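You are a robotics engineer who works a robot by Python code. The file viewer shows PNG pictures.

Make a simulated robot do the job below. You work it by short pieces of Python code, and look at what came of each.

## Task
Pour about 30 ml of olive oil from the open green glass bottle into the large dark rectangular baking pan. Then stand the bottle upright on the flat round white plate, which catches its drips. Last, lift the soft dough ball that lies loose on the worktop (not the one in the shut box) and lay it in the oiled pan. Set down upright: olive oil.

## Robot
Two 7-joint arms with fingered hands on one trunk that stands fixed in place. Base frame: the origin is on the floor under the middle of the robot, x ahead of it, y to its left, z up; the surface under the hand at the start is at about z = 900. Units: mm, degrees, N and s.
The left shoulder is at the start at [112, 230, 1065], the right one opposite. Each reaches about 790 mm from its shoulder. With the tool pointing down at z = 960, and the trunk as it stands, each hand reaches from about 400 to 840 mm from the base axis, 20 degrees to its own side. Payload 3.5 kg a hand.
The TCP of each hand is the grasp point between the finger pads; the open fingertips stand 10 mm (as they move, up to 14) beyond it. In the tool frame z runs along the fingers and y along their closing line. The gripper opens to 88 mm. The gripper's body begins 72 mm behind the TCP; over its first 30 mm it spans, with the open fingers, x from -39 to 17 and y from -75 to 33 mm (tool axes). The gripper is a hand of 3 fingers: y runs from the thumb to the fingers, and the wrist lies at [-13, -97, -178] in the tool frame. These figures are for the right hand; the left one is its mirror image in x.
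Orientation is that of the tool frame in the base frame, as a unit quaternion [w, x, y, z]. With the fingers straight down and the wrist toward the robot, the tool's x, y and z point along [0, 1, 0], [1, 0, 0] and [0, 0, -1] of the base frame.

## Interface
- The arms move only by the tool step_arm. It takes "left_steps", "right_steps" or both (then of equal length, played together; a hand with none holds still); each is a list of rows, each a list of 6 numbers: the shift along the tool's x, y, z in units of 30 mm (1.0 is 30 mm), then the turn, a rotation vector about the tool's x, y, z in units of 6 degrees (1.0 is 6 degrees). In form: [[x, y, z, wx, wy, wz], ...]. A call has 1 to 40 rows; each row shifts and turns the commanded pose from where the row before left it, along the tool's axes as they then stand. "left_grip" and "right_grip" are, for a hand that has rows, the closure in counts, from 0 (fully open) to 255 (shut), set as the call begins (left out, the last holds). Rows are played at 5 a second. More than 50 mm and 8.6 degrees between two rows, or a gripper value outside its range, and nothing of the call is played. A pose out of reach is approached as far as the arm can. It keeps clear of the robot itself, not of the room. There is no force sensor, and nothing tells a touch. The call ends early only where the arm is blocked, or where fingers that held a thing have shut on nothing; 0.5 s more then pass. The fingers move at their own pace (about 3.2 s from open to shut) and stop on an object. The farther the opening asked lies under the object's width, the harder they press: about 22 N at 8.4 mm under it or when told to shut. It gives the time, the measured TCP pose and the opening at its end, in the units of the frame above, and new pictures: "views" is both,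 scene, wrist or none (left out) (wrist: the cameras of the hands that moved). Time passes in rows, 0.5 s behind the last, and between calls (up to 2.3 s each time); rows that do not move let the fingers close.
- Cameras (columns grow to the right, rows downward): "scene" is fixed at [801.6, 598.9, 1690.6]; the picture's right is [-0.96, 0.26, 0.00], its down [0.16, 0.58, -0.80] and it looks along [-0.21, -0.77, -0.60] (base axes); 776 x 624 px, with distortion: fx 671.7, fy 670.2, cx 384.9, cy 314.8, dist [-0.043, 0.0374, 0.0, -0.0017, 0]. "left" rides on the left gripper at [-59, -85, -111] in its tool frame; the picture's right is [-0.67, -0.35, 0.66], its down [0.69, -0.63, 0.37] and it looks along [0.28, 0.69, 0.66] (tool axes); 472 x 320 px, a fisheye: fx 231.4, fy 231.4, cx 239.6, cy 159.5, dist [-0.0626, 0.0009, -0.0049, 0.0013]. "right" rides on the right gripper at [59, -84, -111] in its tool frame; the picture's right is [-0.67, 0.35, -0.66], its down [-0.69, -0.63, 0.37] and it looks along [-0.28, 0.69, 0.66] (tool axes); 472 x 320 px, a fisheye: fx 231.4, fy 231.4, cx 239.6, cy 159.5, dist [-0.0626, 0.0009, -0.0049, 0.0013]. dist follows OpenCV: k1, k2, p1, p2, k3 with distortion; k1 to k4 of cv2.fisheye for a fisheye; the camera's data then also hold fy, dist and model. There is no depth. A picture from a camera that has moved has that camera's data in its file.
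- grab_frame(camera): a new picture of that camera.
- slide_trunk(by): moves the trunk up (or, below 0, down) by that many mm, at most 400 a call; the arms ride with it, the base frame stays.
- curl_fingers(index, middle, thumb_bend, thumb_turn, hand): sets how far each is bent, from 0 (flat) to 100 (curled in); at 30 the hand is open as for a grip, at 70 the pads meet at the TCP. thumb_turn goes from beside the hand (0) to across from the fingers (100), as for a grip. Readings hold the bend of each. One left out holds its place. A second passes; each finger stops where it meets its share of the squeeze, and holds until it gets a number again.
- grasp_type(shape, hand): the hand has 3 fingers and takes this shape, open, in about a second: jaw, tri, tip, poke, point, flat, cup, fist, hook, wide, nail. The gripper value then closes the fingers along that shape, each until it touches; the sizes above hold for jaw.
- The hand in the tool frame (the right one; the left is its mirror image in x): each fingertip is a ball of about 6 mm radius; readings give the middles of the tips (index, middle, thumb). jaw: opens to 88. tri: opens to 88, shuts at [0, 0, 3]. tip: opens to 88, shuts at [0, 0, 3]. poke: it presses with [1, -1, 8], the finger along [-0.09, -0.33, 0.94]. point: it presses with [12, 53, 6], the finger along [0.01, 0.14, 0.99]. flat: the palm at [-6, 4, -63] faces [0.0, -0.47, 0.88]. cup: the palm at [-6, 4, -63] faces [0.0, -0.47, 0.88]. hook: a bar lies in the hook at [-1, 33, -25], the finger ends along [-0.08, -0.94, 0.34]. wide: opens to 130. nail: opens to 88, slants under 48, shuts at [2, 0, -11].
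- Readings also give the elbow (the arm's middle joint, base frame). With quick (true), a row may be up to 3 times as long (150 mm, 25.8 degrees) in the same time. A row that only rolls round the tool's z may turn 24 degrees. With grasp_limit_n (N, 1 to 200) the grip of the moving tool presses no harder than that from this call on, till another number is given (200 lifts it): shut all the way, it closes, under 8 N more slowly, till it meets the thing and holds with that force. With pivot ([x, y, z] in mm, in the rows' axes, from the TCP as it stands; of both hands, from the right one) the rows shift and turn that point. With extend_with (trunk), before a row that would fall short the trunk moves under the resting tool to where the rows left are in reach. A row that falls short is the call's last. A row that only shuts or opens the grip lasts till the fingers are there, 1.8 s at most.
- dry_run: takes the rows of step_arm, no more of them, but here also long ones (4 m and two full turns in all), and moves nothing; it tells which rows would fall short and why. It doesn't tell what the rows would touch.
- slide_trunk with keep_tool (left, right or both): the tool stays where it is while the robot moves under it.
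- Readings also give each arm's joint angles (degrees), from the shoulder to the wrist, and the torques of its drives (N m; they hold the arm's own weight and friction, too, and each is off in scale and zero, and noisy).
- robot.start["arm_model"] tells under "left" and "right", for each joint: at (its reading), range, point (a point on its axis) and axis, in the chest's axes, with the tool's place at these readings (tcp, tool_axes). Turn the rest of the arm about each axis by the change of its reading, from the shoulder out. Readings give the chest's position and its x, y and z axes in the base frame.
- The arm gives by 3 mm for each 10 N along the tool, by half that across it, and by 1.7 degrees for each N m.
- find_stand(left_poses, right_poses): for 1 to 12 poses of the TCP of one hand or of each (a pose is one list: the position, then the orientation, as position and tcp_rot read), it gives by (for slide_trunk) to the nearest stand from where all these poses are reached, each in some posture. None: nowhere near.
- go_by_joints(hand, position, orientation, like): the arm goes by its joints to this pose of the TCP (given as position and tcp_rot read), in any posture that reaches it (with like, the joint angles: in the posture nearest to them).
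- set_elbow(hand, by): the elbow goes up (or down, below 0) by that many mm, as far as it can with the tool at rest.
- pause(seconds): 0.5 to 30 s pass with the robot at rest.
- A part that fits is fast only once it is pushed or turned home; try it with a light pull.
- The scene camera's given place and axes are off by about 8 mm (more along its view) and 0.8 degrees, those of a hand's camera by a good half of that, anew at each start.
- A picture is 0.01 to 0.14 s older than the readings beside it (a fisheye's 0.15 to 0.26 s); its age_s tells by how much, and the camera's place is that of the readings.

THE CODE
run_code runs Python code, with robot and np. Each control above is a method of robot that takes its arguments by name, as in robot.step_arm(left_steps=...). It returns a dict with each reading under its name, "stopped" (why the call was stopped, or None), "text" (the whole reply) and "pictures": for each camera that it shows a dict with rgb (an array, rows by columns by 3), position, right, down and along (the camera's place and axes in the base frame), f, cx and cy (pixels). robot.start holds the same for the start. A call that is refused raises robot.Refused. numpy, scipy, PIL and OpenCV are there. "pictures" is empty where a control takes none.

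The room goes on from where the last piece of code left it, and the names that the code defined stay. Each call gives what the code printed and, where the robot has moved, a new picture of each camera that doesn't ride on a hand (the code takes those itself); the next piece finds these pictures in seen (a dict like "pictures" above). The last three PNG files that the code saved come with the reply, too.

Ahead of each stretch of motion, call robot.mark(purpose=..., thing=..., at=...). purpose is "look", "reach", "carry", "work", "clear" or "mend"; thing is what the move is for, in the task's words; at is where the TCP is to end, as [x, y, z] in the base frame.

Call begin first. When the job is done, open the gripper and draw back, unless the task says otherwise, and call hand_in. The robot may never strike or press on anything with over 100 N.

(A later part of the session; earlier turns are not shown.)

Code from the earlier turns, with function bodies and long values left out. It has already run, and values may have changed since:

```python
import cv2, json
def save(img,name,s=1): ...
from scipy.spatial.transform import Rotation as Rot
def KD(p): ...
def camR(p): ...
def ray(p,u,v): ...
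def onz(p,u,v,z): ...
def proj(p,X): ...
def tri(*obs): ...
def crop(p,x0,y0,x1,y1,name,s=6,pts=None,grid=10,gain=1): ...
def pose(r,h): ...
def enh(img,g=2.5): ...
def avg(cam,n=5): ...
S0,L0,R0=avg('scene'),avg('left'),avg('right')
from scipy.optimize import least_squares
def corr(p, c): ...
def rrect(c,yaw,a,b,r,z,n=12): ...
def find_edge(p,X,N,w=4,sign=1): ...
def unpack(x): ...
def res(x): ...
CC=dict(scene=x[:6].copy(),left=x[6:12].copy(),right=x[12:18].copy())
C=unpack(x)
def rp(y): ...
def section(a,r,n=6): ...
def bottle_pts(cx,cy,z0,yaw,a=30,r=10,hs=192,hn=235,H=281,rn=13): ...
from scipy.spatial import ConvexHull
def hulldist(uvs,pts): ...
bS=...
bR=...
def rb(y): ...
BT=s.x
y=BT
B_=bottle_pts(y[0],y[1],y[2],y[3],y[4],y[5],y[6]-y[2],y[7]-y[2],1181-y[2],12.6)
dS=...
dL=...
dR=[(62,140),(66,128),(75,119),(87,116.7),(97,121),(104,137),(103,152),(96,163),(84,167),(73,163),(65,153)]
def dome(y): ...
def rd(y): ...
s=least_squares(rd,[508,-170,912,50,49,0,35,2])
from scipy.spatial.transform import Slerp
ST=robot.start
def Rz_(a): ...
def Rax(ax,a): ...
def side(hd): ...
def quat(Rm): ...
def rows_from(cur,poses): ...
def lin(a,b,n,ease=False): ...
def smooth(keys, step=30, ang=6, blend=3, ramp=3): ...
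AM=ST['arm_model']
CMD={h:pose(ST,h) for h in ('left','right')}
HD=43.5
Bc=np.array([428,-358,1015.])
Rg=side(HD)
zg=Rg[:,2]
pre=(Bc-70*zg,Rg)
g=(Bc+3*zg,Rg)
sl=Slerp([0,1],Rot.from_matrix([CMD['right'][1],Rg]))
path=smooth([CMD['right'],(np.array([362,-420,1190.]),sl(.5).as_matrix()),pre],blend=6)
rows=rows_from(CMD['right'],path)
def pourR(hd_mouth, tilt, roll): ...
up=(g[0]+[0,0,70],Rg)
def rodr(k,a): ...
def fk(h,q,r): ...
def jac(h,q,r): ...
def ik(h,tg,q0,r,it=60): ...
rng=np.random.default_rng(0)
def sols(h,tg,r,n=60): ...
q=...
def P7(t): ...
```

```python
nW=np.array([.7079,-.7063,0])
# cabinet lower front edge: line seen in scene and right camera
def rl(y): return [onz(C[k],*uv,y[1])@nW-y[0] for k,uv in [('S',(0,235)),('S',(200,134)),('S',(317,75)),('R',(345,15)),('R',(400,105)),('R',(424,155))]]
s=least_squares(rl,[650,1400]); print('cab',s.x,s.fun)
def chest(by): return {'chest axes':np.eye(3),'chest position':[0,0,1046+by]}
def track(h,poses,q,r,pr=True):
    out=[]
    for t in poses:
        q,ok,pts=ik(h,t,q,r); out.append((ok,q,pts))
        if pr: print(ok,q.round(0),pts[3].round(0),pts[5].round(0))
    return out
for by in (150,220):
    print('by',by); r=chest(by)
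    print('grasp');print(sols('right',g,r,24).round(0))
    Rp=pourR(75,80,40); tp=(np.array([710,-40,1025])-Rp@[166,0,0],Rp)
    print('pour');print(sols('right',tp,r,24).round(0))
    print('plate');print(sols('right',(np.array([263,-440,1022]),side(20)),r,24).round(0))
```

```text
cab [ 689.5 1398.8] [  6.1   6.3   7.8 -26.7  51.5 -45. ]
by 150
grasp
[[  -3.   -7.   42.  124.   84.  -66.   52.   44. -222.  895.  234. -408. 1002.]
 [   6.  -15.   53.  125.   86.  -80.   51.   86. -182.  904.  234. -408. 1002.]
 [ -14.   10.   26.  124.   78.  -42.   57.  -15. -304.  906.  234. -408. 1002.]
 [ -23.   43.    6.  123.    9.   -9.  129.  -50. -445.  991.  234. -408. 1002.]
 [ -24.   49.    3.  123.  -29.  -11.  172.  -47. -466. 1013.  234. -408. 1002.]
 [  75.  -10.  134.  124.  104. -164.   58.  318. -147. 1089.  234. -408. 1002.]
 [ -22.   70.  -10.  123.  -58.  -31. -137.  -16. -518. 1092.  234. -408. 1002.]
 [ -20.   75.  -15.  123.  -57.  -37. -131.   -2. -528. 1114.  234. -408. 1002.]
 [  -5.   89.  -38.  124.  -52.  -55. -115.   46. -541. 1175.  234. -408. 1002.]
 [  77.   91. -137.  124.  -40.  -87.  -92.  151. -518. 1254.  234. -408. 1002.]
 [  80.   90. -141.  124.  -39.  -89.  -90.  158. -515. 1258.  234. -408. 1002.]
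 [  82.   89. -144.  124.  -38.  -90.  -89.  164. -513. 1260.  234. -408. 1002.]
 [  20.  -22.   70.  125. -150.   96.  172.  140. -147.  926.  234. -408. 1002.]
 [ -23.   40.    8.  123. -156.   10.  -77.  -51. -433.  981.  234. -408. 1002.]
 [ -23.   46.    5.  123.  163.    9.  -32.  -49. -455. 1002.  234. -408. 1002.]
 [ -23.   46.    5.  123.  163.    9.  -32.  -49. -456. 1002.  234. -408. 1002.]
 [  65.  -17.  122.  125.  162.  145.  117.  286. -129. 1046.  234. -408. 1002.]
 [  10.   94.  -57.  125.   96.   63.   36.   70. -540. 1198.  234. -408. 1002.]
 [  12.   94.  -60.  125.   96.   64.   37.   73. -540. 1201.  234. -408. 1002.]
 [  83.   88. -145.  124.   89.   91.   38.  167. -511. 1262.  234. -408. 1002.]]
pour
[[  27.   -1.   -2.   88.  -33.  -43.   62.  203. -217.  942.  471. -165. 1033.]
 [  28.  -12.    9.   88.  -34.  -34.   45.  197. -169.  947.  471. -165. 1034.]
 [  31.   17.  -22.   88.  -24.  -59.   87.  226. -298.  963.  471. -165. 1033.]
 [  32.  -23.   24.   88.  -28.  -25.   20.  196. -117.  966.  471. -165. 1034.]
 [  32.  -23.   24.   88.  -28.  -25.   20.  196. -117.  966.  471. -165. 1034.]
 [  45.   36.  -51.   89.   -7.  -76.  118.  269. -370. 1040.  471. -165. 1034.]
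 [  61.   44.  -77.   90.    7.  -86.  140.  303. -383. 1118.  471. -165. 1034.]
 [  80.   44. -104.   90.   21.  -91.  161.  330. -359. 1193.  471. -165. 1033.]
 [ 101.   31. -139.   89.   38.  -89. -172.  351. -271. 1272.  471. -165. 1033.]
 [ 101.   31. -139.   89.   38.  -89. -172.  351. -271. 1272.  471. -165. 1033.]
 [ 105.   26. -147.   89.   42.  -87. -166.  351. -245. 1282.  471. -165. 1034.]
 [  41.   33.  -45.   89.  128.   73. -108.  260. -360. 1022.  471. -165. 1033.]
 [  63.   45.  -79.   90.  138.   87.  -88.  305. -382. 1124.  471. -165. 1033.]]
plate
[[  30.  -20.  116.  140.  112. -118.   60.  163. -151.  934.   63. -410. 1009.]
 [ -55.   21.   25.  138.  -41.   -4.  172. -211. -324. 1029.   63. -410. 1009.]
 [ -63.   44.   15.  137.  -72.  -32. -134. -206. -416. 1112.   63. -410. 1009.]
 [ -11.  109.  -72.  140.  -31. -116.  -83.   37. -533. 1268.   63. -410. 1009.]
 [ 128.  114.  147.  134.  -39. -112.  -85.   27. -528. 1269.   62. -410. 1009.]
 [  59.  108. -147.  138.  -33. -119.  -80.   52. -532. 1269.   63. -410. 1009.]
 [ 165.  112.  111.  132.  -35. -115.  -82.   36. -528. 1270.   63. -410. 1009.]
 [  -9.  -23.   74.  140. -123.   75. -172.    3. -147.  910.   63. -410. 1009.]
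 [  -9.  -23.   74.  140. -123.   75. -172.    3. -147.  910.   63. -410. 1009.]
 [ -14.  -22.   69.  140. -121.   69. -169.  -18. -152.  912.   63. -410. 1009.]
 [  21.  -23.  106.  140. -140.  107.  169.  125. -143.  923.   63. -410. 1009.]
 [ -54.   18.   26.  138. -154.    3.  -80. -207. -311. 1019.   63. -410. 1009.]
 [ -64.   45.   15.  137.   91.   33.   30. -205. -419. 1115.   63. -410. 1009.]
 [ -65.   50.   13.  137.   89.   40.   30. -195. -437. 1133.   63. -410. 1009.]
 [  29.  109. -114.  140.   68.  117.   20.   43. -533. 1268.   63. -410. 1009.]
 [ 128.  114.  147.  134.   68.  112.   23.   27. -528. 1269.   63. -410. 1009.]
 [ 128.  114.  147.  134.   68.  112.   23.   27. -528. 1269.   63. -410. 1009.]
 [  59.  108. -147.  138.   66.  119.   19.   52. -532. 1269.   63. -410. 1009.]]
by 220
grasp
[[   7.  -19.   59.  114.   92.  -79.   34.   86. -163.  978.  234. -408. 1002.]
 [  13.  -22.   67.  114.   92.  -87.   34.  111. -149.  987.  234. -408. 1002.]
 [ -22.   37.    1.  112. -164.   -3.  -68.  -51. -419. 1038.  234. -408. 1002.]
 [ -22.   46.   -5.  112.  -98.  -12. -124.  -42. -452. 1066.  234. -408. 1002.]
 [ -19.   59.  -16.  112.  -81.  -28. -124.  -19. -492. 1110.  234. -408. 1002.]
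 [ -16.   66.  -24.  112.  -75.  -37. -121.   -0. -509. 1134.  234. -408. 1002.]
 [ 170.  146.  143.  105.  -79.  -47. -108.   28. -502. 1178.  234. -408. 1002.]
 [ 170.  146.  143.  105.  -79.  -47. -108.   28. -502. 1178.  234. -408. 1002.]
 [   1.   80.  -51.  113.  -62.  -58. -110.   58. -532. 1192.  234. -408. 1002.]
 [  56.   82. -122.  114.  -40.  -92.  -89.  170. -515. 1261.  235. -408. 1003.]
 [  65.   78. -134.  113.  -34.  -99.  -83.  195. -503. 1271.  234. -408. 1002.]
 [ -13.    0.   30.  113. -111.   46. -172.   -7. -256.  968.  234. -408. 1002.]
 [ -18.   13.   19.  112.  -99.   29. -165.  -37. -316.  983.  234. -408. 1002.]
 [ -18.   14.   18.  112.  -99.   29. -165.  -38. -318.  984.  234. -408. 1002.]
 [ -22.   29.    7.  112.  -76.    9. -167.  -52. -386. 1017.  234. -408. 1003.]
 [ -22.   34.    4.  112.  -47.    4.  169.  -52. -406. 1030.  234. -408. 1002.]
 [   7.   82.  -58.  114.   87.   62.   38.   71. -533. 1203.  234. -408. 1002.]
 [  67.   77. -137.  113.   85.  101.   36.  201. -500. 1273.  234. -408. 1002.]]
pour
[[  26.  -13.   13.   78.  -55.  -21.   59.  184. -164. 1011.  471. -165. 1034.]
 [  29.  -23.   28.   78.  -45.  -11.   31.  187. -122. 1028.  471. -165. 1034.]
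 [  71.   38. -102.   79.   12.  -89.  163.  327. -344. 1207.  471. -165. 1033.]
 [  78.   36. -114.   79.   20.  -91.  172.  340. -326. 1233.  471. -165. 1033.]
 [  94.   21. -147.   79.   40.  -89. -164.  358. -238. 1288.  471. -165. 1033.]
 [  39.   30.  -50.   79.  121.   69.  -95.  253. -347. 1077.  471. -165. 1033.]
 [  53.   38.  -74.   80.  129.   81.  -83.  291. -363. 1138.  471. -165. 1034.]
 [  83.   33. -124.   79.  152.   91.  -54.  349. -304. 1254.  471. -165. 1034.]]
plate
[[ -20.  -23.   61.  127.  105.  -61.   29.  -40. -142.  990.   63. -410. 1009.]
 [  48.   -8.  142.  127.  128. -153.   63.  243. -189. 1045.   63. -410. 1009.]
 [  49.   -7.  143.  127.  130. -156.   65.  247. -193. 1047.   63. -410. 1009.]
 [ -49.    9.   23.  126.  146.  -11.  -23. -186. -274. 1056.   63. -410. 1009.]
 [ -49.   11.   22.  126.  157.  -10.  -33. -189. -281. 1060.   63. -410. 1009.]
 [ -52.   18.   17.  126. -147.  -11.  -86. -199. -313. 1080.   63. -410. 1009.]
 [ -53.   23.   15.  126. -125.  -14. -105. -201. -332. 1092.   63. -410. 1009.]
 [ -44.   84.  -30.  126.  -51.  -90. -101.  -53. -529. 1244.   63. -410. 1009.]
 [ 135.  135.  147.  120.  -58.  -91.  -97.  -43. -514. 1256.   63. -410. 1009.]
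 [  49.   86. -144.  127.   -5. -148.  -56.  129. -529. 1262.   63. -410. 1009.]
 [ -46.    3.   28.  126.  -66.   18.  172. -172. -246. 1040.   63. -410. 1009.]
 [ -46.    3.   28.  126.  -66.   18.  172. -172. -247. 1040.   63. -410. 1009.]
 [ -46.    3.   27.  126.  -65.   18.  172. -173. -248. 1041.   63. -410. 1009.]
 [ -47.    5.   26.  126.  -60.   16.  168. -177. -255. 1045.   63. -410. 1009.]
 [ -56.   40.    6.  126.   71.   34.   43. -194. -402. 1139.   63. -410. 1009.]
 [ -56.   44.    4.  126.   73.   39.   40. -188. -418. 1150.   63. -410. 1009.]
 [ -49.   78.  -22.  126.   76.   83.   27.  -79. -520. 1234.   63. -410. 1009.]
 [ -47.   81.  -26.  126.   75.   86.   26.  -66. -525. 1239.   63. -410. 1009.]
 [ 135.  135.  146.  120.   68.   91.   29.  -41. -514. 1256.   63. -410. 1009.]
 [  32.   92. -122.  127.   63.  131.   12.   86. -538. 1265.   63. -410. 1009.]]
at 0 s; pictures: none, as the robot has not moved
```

```python
def down(hd): return Rz_(hd)@np.array([[0,1,0],[1,0,0],[0,0,-1.]])
Rp=pourR(75,80,40); tp=(np.array([720,-40,1025])-Rp@[166,0,0],Rp)
pp=(np.array([263,-440,1022.]),side(35)); pp2=(pp[0]+[0,0,50],pp[1]); pp3=(pp[0]-70*pp[1][:,2],pp[1])
dg=(np.array([511,-172,910.]),down(10)); dp=(np.array([700,-55,912.]),down(15))
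for nm,l in dict(all=[pre,g,up,tp,pp,pp2,pp3,dg,dp],bottle=[pre,g,up,tp,pp,pp2,pp3],g=[g],up=[up],dough=[dg,dp],scale=[(np.array([915,-270,1035.]),side(35))]).items():
    print(nm,robot.find_stand(right_poses=[P7(t) for t in l])['text'])
print('left dough',robot.find_stand(left_poses=[P7((dg[0],down(-40))),P7((np.array([720,-30,912.]),down(-25)))])['text'])
for by in (100,150,200):
    r=chest(by); print(by)
    o=track('right',[CMD['right']],ST['right_joint angles'],r)
    q0=o[0][1]
    q1,ok,pts=ik('right',pre,[-15,75,-20,120,85,50,38],r); print(ok,q1)
    for s_ in np.linspace(0,1,9):
        pts,ax,T=fk('right',q0+(q1-q0)*s_,r); print('  ',pts[7].round(0),(pts[7]+T@[0,55,5]).round(0),(pts[7]+T@[0,-55,5]).round(0),pts[3].round(0))
```

```text
all by: None
bottle by: 100.0
g by: 0.0
up by: -100.0
dough by: -100.0
scale by: None
left dough by: -100.0
100
True [  5. 129.  24.  97. 147. -88.  48.] [  53. -464. 1348.] [ 306. -379. 1455.]
True [-65.6  98.4  17.7 126.2  88.4  56.9  52.8]
   [ 403. -366. 1277.] [ 458. -366. 1272.] [ 348. -366. 1273.] [  53. -464. 1348.]
   [ 442. -360. 1220.] [ 498. -362. 1217.] [ 388. -355. 1213.] [  68. -479. 1329.]
   [ 470. -355. 1165.] [ 525. -361. 1164.] [ 416. -346. 1157.] [  76. -492. 1307.]
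   [ 483. -354. 1116.] [ 538. -363. 1117.] [ 431. -340. 1107.] [  77. -505. 1284.]
   [ 484. -355. 1075.] [ 538. -369. 1077.] [ 434. -335. 1065.] [  71. -515. 1262.]
   [ 473. -360. 1044.] [ 524. -379. 1047.] [ 425. -334. 1035.] [  59. -524. 1242.]
   [ 450. -370. 1024.] [ 500. -395. 1027.] [ 406. -338. 1017.] [  42. -530. 1226.]
   [ 418. -385. 1015.] [ 464. -416. 1017.] [ 378. -347. 1010.] [  20. -533. 1214.]
   [ 377. -406. 1015.] [ 419. -443. 1015.] [ 343. -363. 1015.] [  -5. -533. 1208.]
150
True [ 13. 128.  10. 107. 140. -78.  48.] [  42. -473. 1389.] [ 306. -379. 1456.]
True [-37.4  91.9 -12.8 121.9  82.9  55.7  51.3]
   [ 403. -366. 1277.] [ 458. -366. 1272.] [ 348. -366. 1273.] [  42. -473. 1389.]
   [ 437. -364. 1228.] [ 492. -366. 1225.] [ 382. -359. 1220.] [  56. -488. 1368.]
   [ 460. -363. 1180.] [ 515. -368. 1180.] [ 407. -353. 1171.] [  64. -502. 1344.]
   [ 473. -363. 1136.] [ 528. -373. 1138.] [ 421. -349. 1126.] [  66. -514. 1319.]
   [ 475. -366. 1098.] [ 528. -380. 1102.] [ 425. -345. 1087.] [  62. -524. 1293.]
   [ 465. -371. 1066.] [ 517. -390. 1071.] [ 418. -344. 1057.] [  53. -532. 1267.]
   [ 446. -379. 1042.] [ 495. -403. 1046.] [ 402. -346. 1034.] [  38. -537. 1244.]
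   [ 416. -390. 1025.] [ 462. -421. 1028.] [ 376. -352. 1021.] [  18. -540. 1223.]
   [ 377. -406. 1015.] [ 419. -443. 1015.] [ 343. -363. 1015.] [  -6. -539. 1205.]
200
True [  38.   99.   -2.  117.  127. -104.   69.] [  99. -527. 1322.] [ 306. -379. 1456.]
True [-28.3  81.2 -22.1 114.8  75.3  51.1  53.4]
   [ 402. -366. 1278.] [ 457. -366. 1272.] [ 347. -366. 1273.] [  99. -527. 1322.]
   [ 430. -341. 1229.] [ 485. -342. 1223.] [ 375. -338. 1224.] [  99. -531. 1303.]
   [ 452. -324. 1185.] [ 507. -326. 1180.] [ 397. -317. 1181.] [  96. -535. 1283.]
   [ 467. -316. 1146.] [ 522. -322. 1143.] [ 413. -304. 1142.] [  87. -537. 1263.]
   [ 473. -319. 1111.] [ 527. -329. 1109.] [ 421. -301. 1106.] [  74. -539. 1244.]
   [ 469. -330. 1080.] [ 521. -347. 1079.] [ 419. -306. 1076.] [  56. -540. 1227.]
   [ 452. -350. 1053.] [ 502. -373. 1054.] [ 406. -319. 1050.] [  35. -540. 1213.]
   [ 421. -376. 1031.] [ 468. -406. 1032.] [ 381. -339. 1029.] [  10. -537. 1202.]
   [ 377. -406. 1015.] [ 419. -443. 1015.] [ 343. -363. 1015.] [ -17. -533. 1196.]
at 0 s; pictures: scene
```

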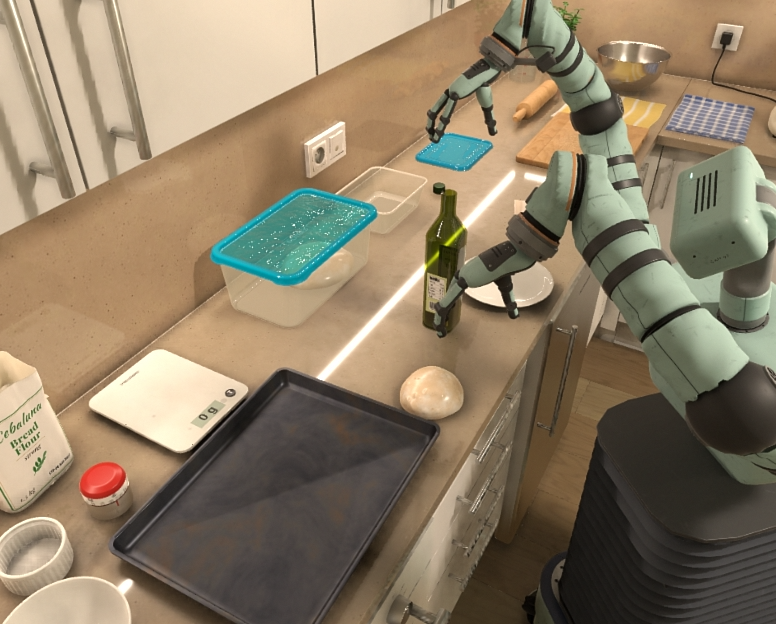

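```python
robot.mark(purpose="reach",thing="olive oil bottle",at=[430,-356,1015])
r=robot.slide_trunk(by=200,keep_tool='right'); print(r['text']); LAST=r
```

```text
t: 3.5
left_position: [513.2, -14.6, 1380.9]
left_tcp_rot: [-0.001, 0.707, 0.707, 0.001]
left_grip_width: 87.7
left_shape: jaw
left_bend: [30.0, 30.0, 30.0, 97.0]
left_fingertips: [[-5.1, 49.6, 2.3], [9.4, 49.7, 3.2], [-0.2, -50.4, 0.5]]
left_joint angles: [127.0, 34.6, -77.9, 68.1, 125.2, -107.6, 95.7]
left_joint torques: [9.94, 4.91, 4.41, -1.83, -0.44, -0.12, 0.08]
left_elbow: [280.4, 236.2, 1469.9]
right_position: [403.2, -365.5, 1277.4]
right_tcp_rot: [-0.001, 0.707, 0.707, 0.0]
right_grip_width: 87.5
right_shape: jaw
right_bend: [30.0, 30.0, 30.0, 97.0]
right_fingertips: [[5.5, 49.9, 1.7], [-9.1, 50.4, 2.6], [-0.1, -49.7, 0.4]]
right_joint angles: [5.3, 116.9, 19.9, 113.4, 126.2, -78.8, 56.8]
right_joint torques: [5.99, 8.87, 5.6, -3.0, -0.09, 0.15, -0.03]
right_elbow: [52.0, -503.6, 1402.9]
trunk travel left (down, up): [-331.0, 123.0]
chest position: [-15.5, -1.9, 1256.9]
chest axes: [[0.999, 0.0001, -0.0439], [0.0, 1.0, 0.0015], [0.0439, -0.0015, 0.999]]
at 4 s; pictures: scene
```

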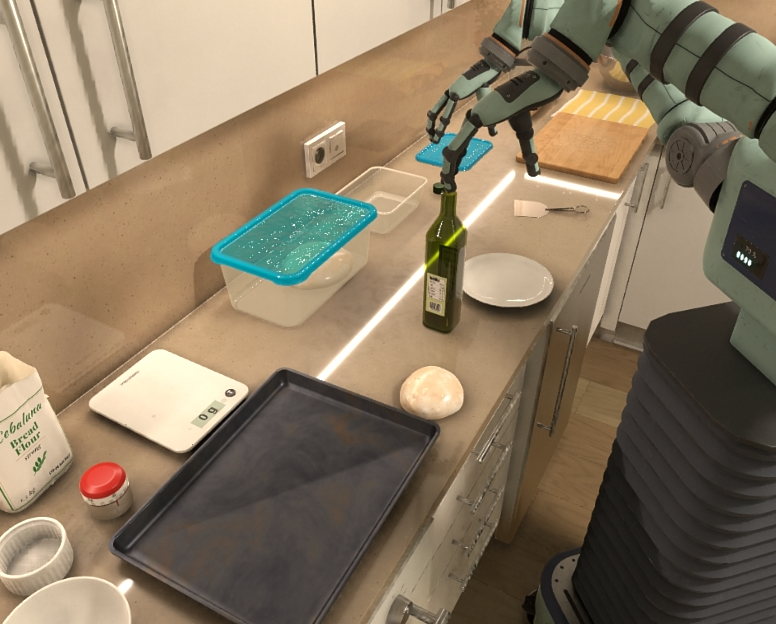

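```python
S1,L1,R1=avg('scene',8),avg('left'),avg('right'); r1=LAST
crop(enh(S1['f32'],2.2),415,180,480,340,'a.png',8)
crop(S1,425,130,600,330,'b.png',6)
save(L1['rgb'],'c.png',2)
CMD={h:pose(LAST,h) for h in ('left','right')}
sl=Slerp([0,1],Rot.from_matrix([CMD['right'][1],Rg]))
path=smooth([CMD['right'],(np.array([352,-425,1190.]),sl(.5).as_matrix()),pre],blend=6)
d=robot.dry_run(right_steps=rows_from(CMD['right'],path+[g,up]+lin(up,tp,4))); print({k:v for k,v in d.items()})
o=track('right',path+[g,up]+lin(up,tp,6),LAST['right_joint angles'],LAST)
print(sols('right',g,LAST,30).round(0))
```

```text
{'stopped': None, 'text': 'every row is in reach\nright fingertips at the last pose, as now bent (base frame): [[708.0, -208.0, 1035.0], [706.0, -221.0, 1033.0], [648.0, -183.0, 960.0]]', 'every row is in reach': '', 'right fingertips at the last pose, as now bent (base frame)': [[708.0, -208.0, 1035.0], [706.0, -221.0, 1033.0], [648.0, -183.0, 960.0]], 'pictures': {}}
True [  5. 115.  19. 114. 125. -78.  57.] [  50. -510. 1392.] [ 302. -384. 1450.]
True [  9. 106.  20. 116. 122. -85.  63.] [  54. -527. 1349.] [ 293. -397. 1440.]
True [  8.  93.  27. 118. 119. -94.  69.] [  59. -540. 1288.] [ 280. -415. 1423.]
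True [  4.  85.  33. 120. 117. -96.  71.] [  52. -542. 1248.] [ 266. -431. 1405.]
True [  1.  79.  38. 122. 115. -96.  72.] [  43. -540. 1212.] [ 253. -447. 1386.]
True [ -2.  72.  41. 123. 113. -96.  73.] [  32. -533. 1180.] [ 239. -462. 1366.]
True [ -4.  66.  44. 125. 111. -95.  72.] [  21. -524. 1149.] [ 226. -475. 1344.]
True [ -6.  59.  46. 126. 109. -93.  72.] [  11. -511. 1119.] [ 215. -485. 1320.]
True [ -7.  53.  47. 127. 107. -91.  70.] [   2. -493. 1090.] [ 205. -493. 1294.]
True [ -8.  46.  48. 127. 105. -89.  69.] [  -5. -473. 1063.] [ 197. -498. 1266.]
True [ -8.  39.  48. 127. 103. -86.  67.] [ -11. -448. 1037.] [ 190. -500. 1236.]
True [ -8.  32.  47. 127. 100. -83.  64.] [ -14. -419. 1014.] [ 186. -500. 1204.]
True [ -8.  25.  47. 126.  98. -80.  61.] [ -16. -388.  994.] [ 183. -497. 1170.]
True [ -8.  18.  47. 125.  97. -78.  56.] [ -16. -355.  978.] [ 181. -491. 1136.]
True [ -8.  12.  47. 123.  97. -75.  52.] [ -15. -323.  967.] [ 180. -485. 1102.]
True [ -7.   6.  47. 120.  97. -72.  47.] [ -12. -294.  960.] [ 180. -477. 1068.]
True [ -7.   1.  47. 117.  99. -69.  42.] [  -9. -267.  956.] [ 180. -468. 1035.]
True [ -6.  -2.  48. 115. 101. -67.  38.] [  -6. -251.  955.] [ 181. -462. 1013.]
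True [ -6.  -4.  48. 113. 101. -66.  37.] [  -4. -244.  954.] [ 181. -458. 1002.]
True [  0. -10.  43. 113.  89. -62.  36.] [  32. -210.  955.] [ 234. -408. 1002.]
True [  2.  -5.  41. 124.  80. -65.  55.] [  41. -231.  954.] [ 234. -408. 1073.]
True [  8. -10.  37. 122.  66. -62.  44.] [  71. -206.  959.] [ 273. -374. 1073.]
True [ 13. -14.  34. 117.  51. -56.  31.] [  95. -181.  968.] [ 313. -336. 1072.]
True [ 18. -17.  31. 111.  37. -47.  19.] [ 116. -161.  979.] [ 354. -296. 1068.]
True [ 23. -20.  29. 102.  21. -35.  10.] [ 138. -144.  992.] [ 395. -253. 1061.]
True [ 30. -22.  31.  89.   3. -22.   2.] [ 165. -127. 1012.] [ 438. -209. 1049.]
True [ 40. -23.  37.  73. -43.  -8.  23.] [ 198. -117. 1037.] [ 481. -166. 1034.]
[[  12.  -18.   58.  114.   89.  -78.   36.   80. -168.  968.  234. -408. 1002.]
 [  24.  -23.   74.  114.   90.  -92.   36.  126. -142.  988.  234. -408. 1002.]
 [ -17.   34.    5.  112.   90.   -4.   37.  -53. -410. 1015.  234. -408. 1002.]
 [ -17.   37.    2.  112.   36.   -0.   91.  -52. -423. 1025.  234. -408. 1002.]
 [ -17.   38.    2.  112.  -45.   -0.  172.  -52. -424. 1025.  234. -408. 1002.]
 [ -17.   38.    2.  112.  -67.   -1. -166.  -52. -425. 1026.  234. -408. 1002.]
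 [  54.  -21.  112.  114.   91. -122.   36.  226. -126. 1056.  234. -408. 1003.]
 [  72.   79. -136.  113.  -33.  -97.  -84.  187. -501. 1270.  234. -408. 1002.]
 [  14.  -20.   62.  114. -137.   82.  169.   91. -161.  972.  234. -408. 1002.]
 [  21.  -22.   70.  114. -142.   88.  164.  114. -148.  982.  234. -408. 1002.]
 [  25.  -23.   75.  114. -146.   93.  160.  128. -141.  989.  234. -408. 1002.]
 [ -17.   37.    2.  112. -163.    0.  -70.  -52. -423. 1025.  234. -408. 1002.]
 [  -5.   74.  -34.  113.   91.   46.   38.   22. -526. 1156.  234. -408. 1002.]
 [  79.   -1.  147.  113.  130.  161.   74.  317. -182. 1159.  234. -408. 1002.]
 [  79.   -1.  147.  113.  130.  161.   75.  317. -182. 1159.  234. -408. 1002.]
 [  14.   84.  -62.  114.   90.   63.   38.   72. -535. 1202.  234. -408. 1002.]
 [  69.   80. -132.  113.   88.   95.   37.  179. -506. 1267.  234. -408. 1002.]
 [  70.   80. -133.  113.   88.   95.   37.  181. -505. 1268.  234. -408. 1002.]
 [  77.   75. -144.  113.   88.  103.   37.  205. -490. 1276.  234. -408. 1002.]]
at 4 s; pictures: scene, a.png, b.png, c.png
```

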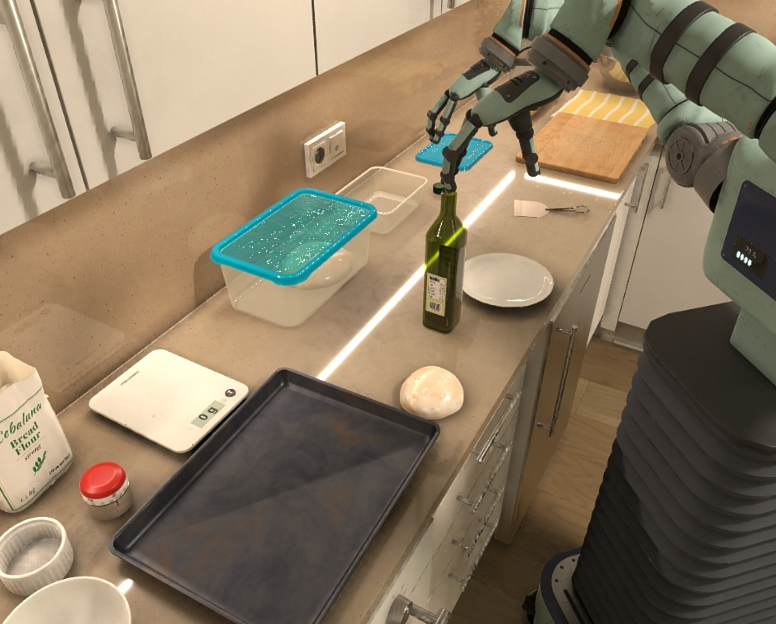

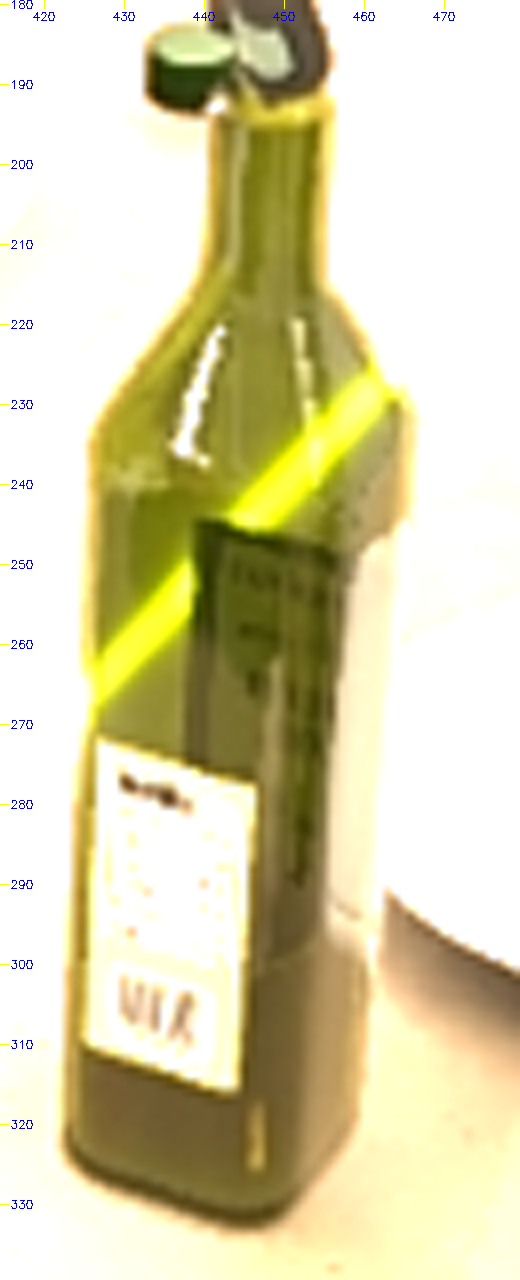

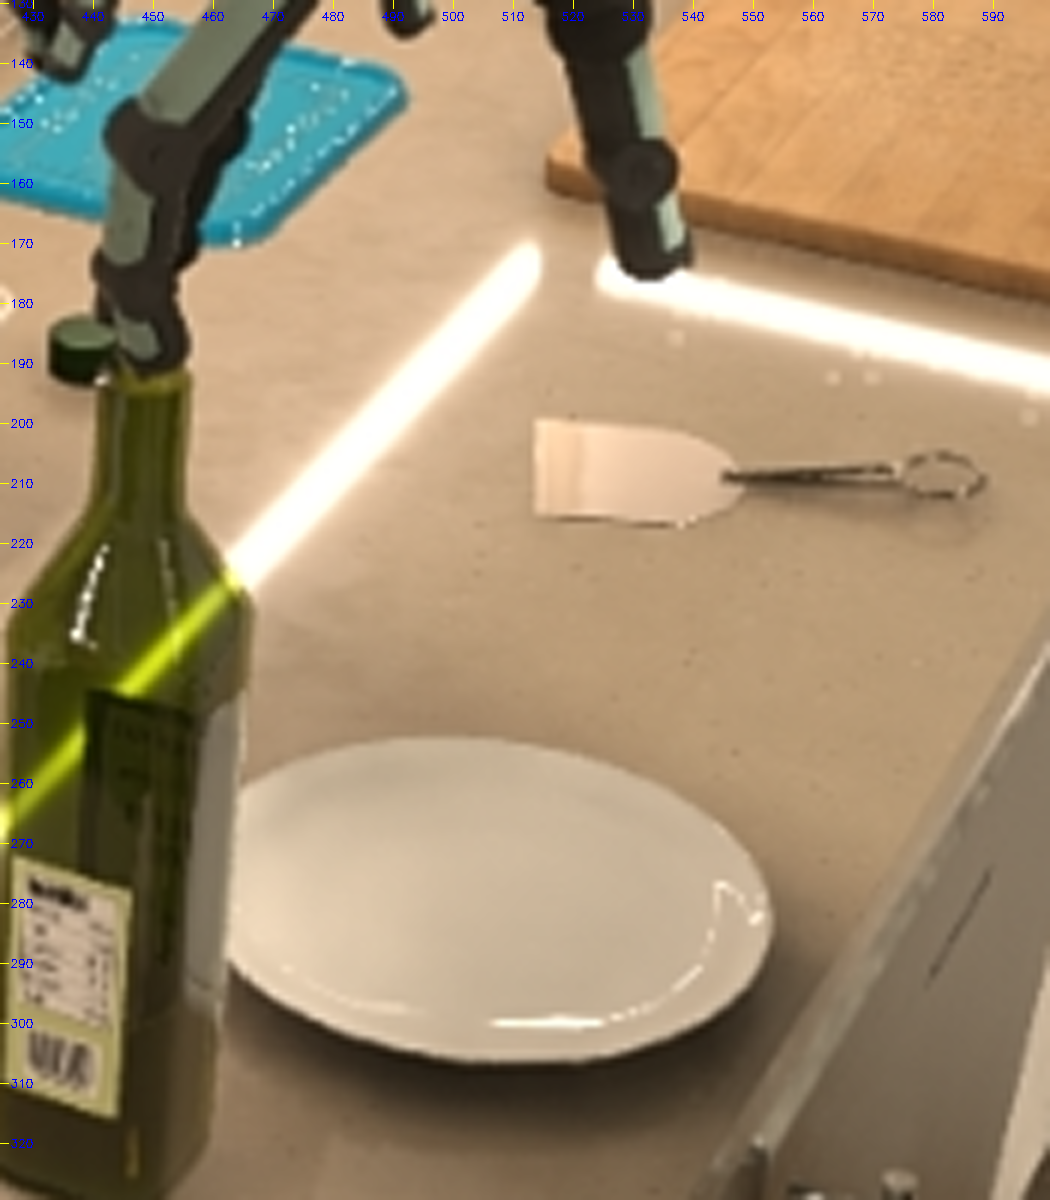

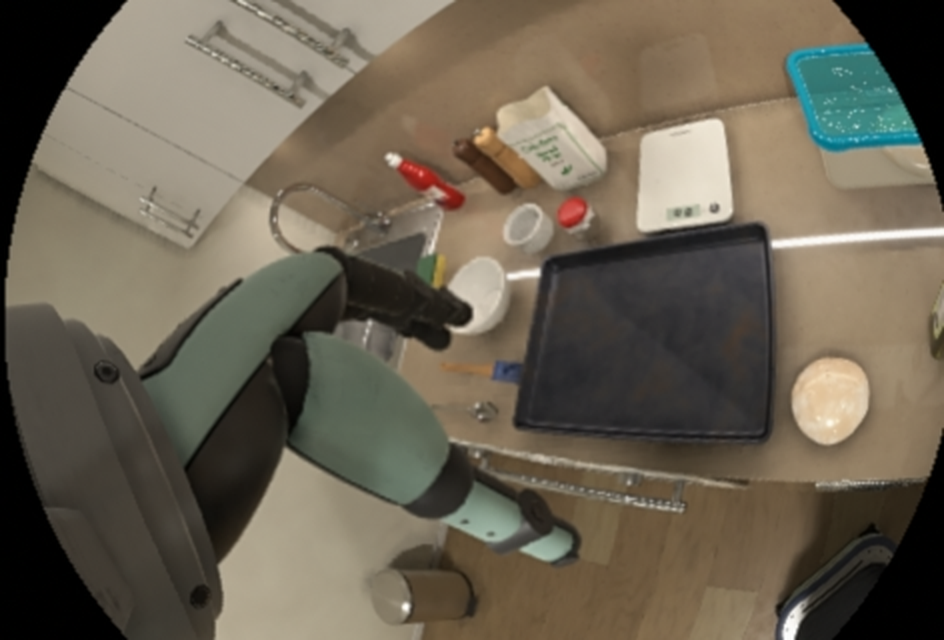

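```python
def trans(img):
    l=(np.asarray(img,np.float32)/255)**2.2
    t=np.clip(l[...,1]-1.35*l[...,2],0,None); return t
def showT(img,box,name,s=8,mx=None,pts=None):
    t=trans(img)**(1/2.2); x0,y0,x1,y1=box; mx=mx or .33
    v=np.clip(t/mx*255,0,255).astype(np.uint8); c=cv2.applyColorMap(v,cv2.COLORMAP_TURBO)[...,::-1]
    crop(np.ascontiguousarray(c),*box,name,s,pts=pts)
showT(S1['f32'],(415,180,480,340),'a.png')
showT(R1['f32'],(95,175,195,255),'b.png',10)
```

```text
at 4 s; pictures: a.png, b.png
```

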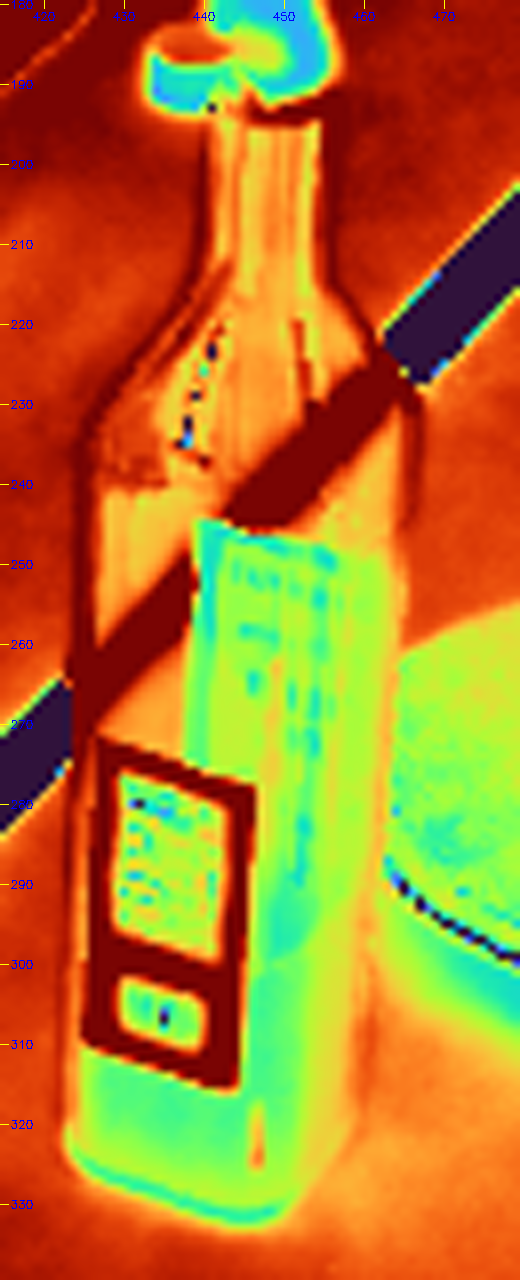

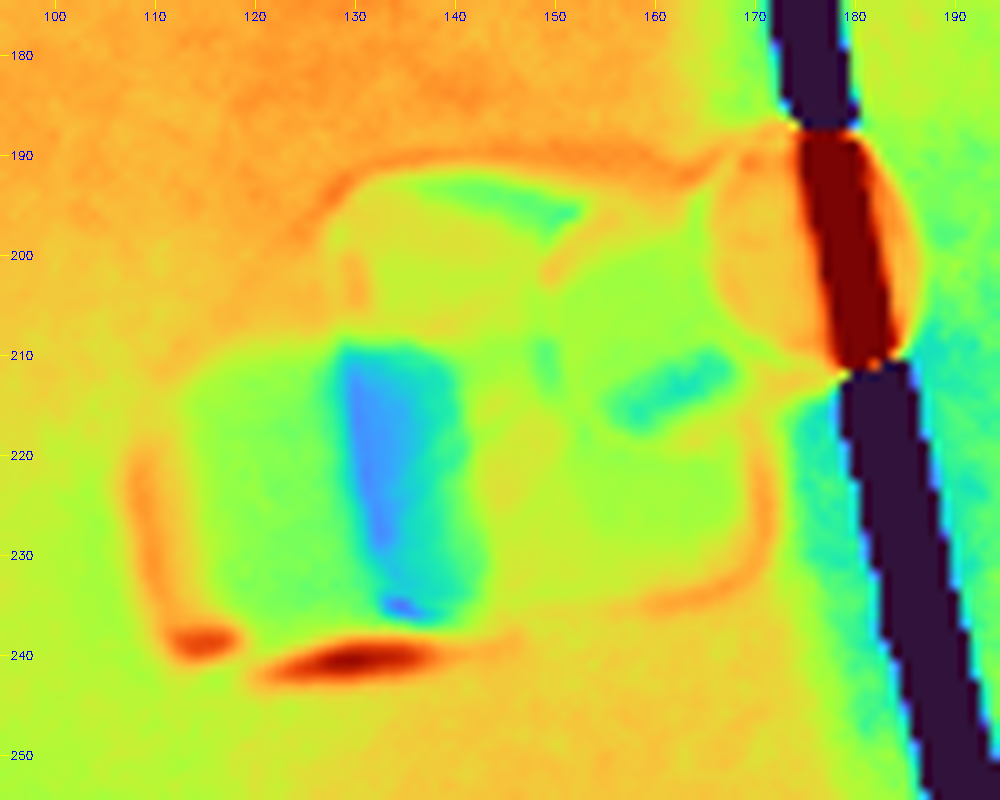

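```python
Rc=corr(R1,CC['right']); Sc=corr(S1,CC['scene'])
for hh in (65,75,85):
    ring=np.c_[section(27,12)@Rz_(43.5)[:2,:2].T+[428,-358],np.full(24,903+hh)]
    u=proj(Rc,ring); v=proj(Sc,ring); print(hh,u.min(0),u.max(0),v.min(0),v.max(0))
HP=np.array([[5,50,2],[-9,50,3],[0,-50,1],[12,52,-25],[-12,52,-25],[10,25,-65],[-15,25,-65],[0,-50,-30],[0,0,-65],[59,-84,-111]],float)
def bdist(X,c=(428,-358),z0=903):
    h=X[:,2]-z0; rr=np.interp(h,[0,200,233,278],[37,37,13,13]); d=np.hypot(X[:,0]-c[0],X[:,1]-c[1])-rr
    return np.hypot(np.maximum(d,0),np.maximum(h-278,0)).min()
Bc=np.array([428,-358,1013.]); pre=(Bc-70*zg,Rg)
path=smooth([CMD['right'],(np.array([352,-425,1190.]),sl(.55).as_matrix()),pre],blend=6)
print([round(bdist(p+HP@Rm.T)) for p,Rm in path])
print('edge',onz(Sc,545,322,903)@nW,onz(Sc,470,457,903)@nW,onz(Sc,610,222,903)@nW)
print('spatula',onz(Sc,514,216,905),onz(Sc,588,209,915))
```

```text
65 [112.1 209.4] [140.9 238.7] [425.4 285.1] [459.8 305.2]
75 [113.  208.4] [142.4 238.4] [425.6 280.8] [460.1 300.8]
85 [114.  207.4] [144.  238.1] [425.7 276.4] [460.4 296.3]
[92, 87, 80, 74, 69, 65, 64, 64, 65, 66, 70, 73, 72, 55, 50, 49, 48, 47, 47]
edge 380.57395133486034 370.92103632369907 370.7930772354856
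spatula [ 119.4 -705.2  905. ] [ -60.7 -671.1  915. ]
at 4 s; pictures: none, as the robot has not moved
```

```python
LOG=[]
def move(h,poses,views='none',quiet=False,**kw):
    global LAST
    rows=rows_from(CMD[h],poses)
    r=robot.step_arm(**{h+'_steps':rows},views=views,**kw); LAST=r; LOG.append(r)
    m=pose(r,h)
    CMD[h]=poses[-1] if r['stopped'] is None else m
    if not quiet or r['stopped']:
        print('t',r['t'],'stop',r['stopped'],'pos',m[0],'err',m[0]-poses[-1][0],np.degrees(Rot.from_matrix(m[1]@poses[-1][1].T).as_rotvec()).round(2),'w',r[h+'_grip_width'])
        print('  q',r[h+'_joint angles'],'tq',r[h+'_joint torques'],'elbow',r[h+'_elbow'],'chest',r['chest position'])
    return r
print(robot.dry_run(right_steps=rows_from(CMD['right'],path))['text'])
robot.mark(purpose="reach",thing="olive oil bottle",at=[430,-356,1013])
r=move('right',path); print(r['text'])
r2=r; R2=avg('right',8); S2=avg('scene')
save(R2['rgb'],'a.png',3)
```

```text
every row is in reach
right fingertips at the last pose, as now bent (base frame): [[411.0, -440.0, 1020.0], [412.0, -440.0, 1006.0], [342.0, -369.0, 1015.0]]
t 8.3 stop None pos [ 375.3 -405.5 1016.2] err [-1.9  0.7  3.2] [-0.3  0.2 -0.1] w 87.5
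  q [-13.2, 3.7, 39.0, 113.9, 103.3, -54.1, 34.1] tq [1.1, 4.51, 1.4, 5.13, 0.34, 0.31, -0.03] elbow [-42.4, -280.2, 962.9] chest [-15.5, -1.5, 1256.3]
t: 8.3
left_position: [513.7, -15.0, 1382.5]
left_tcp_rot: [-0.001, 0.707, 0.707, 0.001]
left_grip_width: 87.7
left_shape: jaw
left_bend: [30.0, 30.0, 30.0, 97.0]
left_fingertips: [[-5.1, 49.6, 2.3], [9.4, 49.7, 3.2], [-0.2, -50.4, 0.5]]
left_joint angles: [127.1, 34.4, -77.9, 67.7, 125.2, -107.6, 95.6]
left_joint torques: [10.1, 5.59, 4.27, -1.31, -0.52, -0.03, 0.1]
left_elbow: [281.4, 236.8, 1469.3]
right_position: [375.3, -405.5, 1016.2]
right_tcp_rot: [-0.26, 0.659, 0.263, 0.655]
right_grip_width: 87.5
right_shape: jaw
right_bend: [30.0, 30.0, 30.0, 97.0]
right_fingertips: [[5.5, 49.9, 1.7], [-9.1, 50.4, 2.6], [-0.1, -49.7, 0.4]]
right_joint angles: [-13.2, 3.7, 39.0, 113.9, 103.3, -54.1, 34.1]
right_joint torques: [1.1, 4.51, 1.4, 5.13, 0.34, 0.31, -0.03]
right_elbow: [-42.4, -280.2, 962.9]
right joints allow a turn about the tool's z of: [140.0, -80.0]
trunk travel left (down, up): [-331.0, 123.0]
chest position: [-15.5, -1.5, 1256.3]
chest axes: [[0.999, 0.0, -0.0436], [0.0, 1.0, 0.001], [0.0436, -0.001, 0.999]]
at 8 s; pictures: scene, a.png
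```

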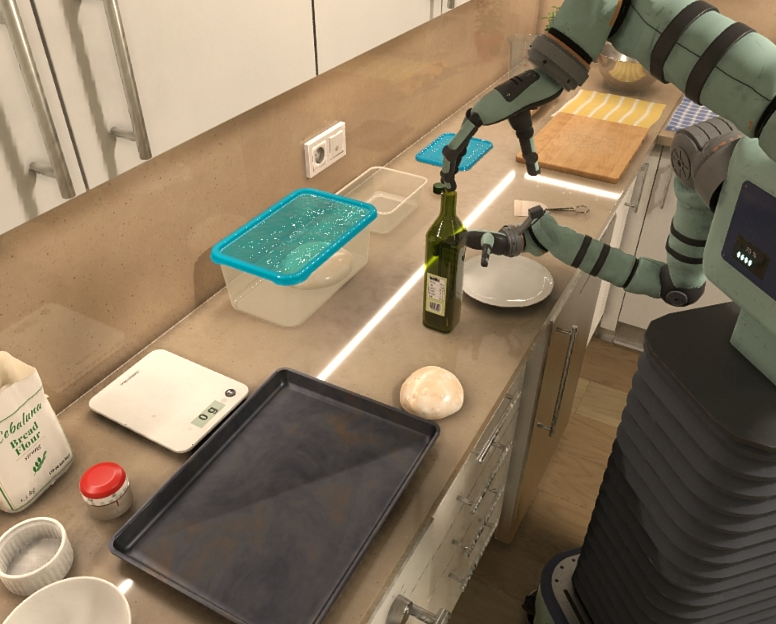

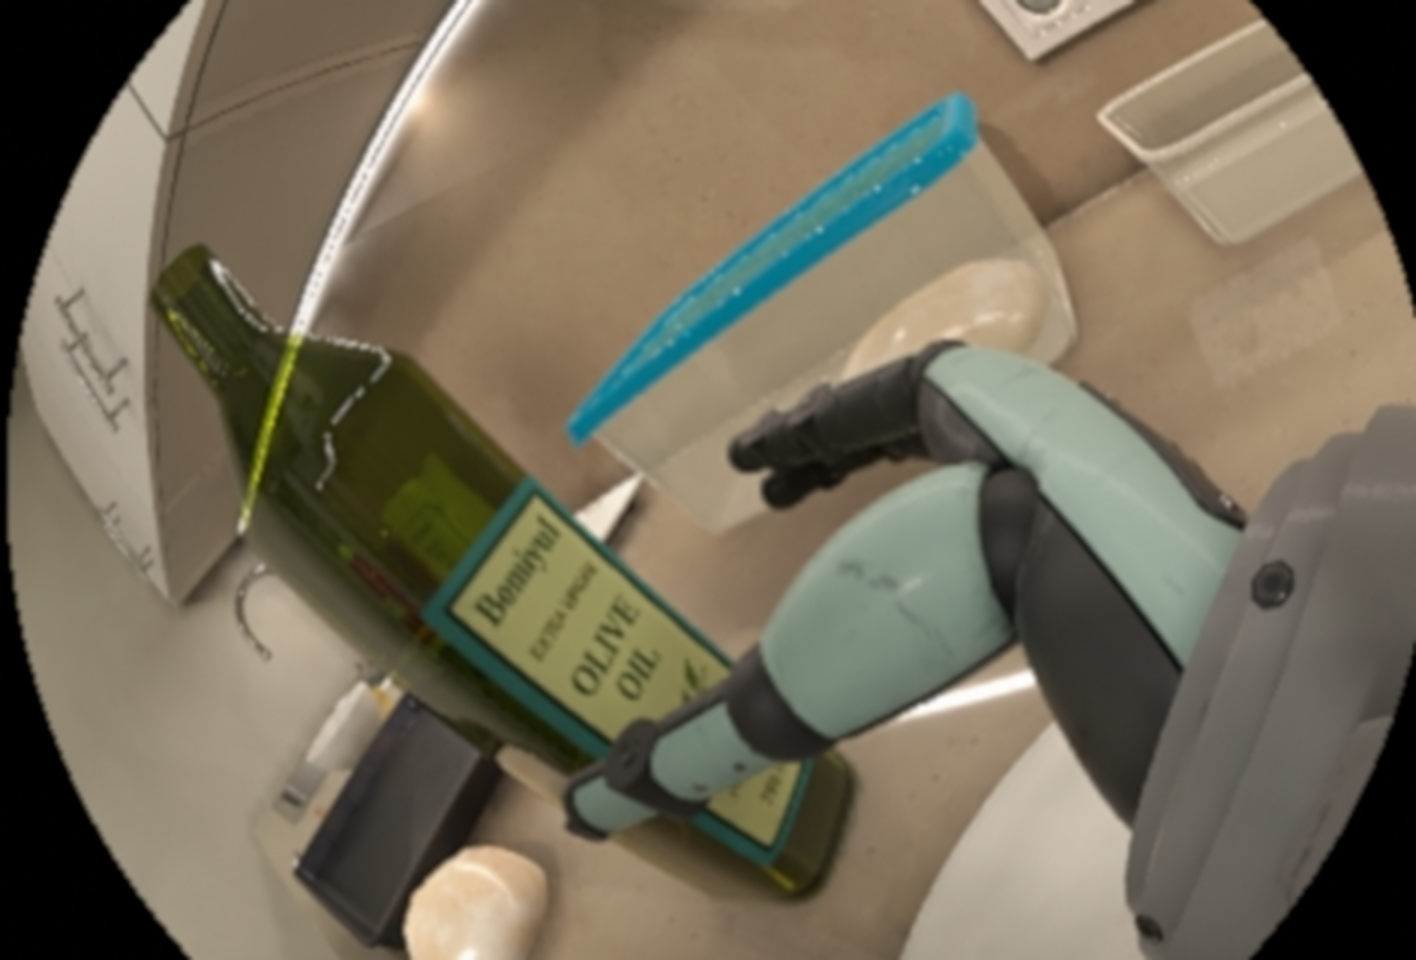

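```python
# camera mount in tool frame from start
def mount(h,p,r):
    pp_,Rm=pose(r,h); U,_,Vt=np.linalg.svd(camR(p)); return Rm.T@(p['position']-pp_),(U@Vt)@Rm
MT=dict(right=mount('right',R0,ST),left=mount('left',L0,ST)); print(MT['right'][0],mount('right',R1,r1)[0])
def toolpose(p,h='right'):
    U,_,Vt=np.linalg.svd(camR(p)); Rm=(U@Vt).T@MT[h][1]; return p['position']-Rm@MT[h][0],Rm
print(toolpose(R2)[0],pre[0])
Rc2=corr(R2,CC['right'])
y=BT;B_=bottle_pts(y[0],y[1],y[2],y[3],y[4],y[5],y[6]-y[2],y[7]-y[2],1181-y[2],12.6)
crop(R2,40,70,300,310,'a.png',5,pts=proj(Rc2,B_),gain=1.5)
showT(R2['f32'],(100,170,300,310),'b.png',7)
crop(S2,415,180,560,340,'c.png',7)
```

```text
[  58.7  -84.9 -110.5] [  57.3  -86.2 -109.9]
[ 375.4 -406.9 1016.5] [ 377.2 -406.2 1013. ]
at 8 s; pictures: a.png, b.png, c.png
```

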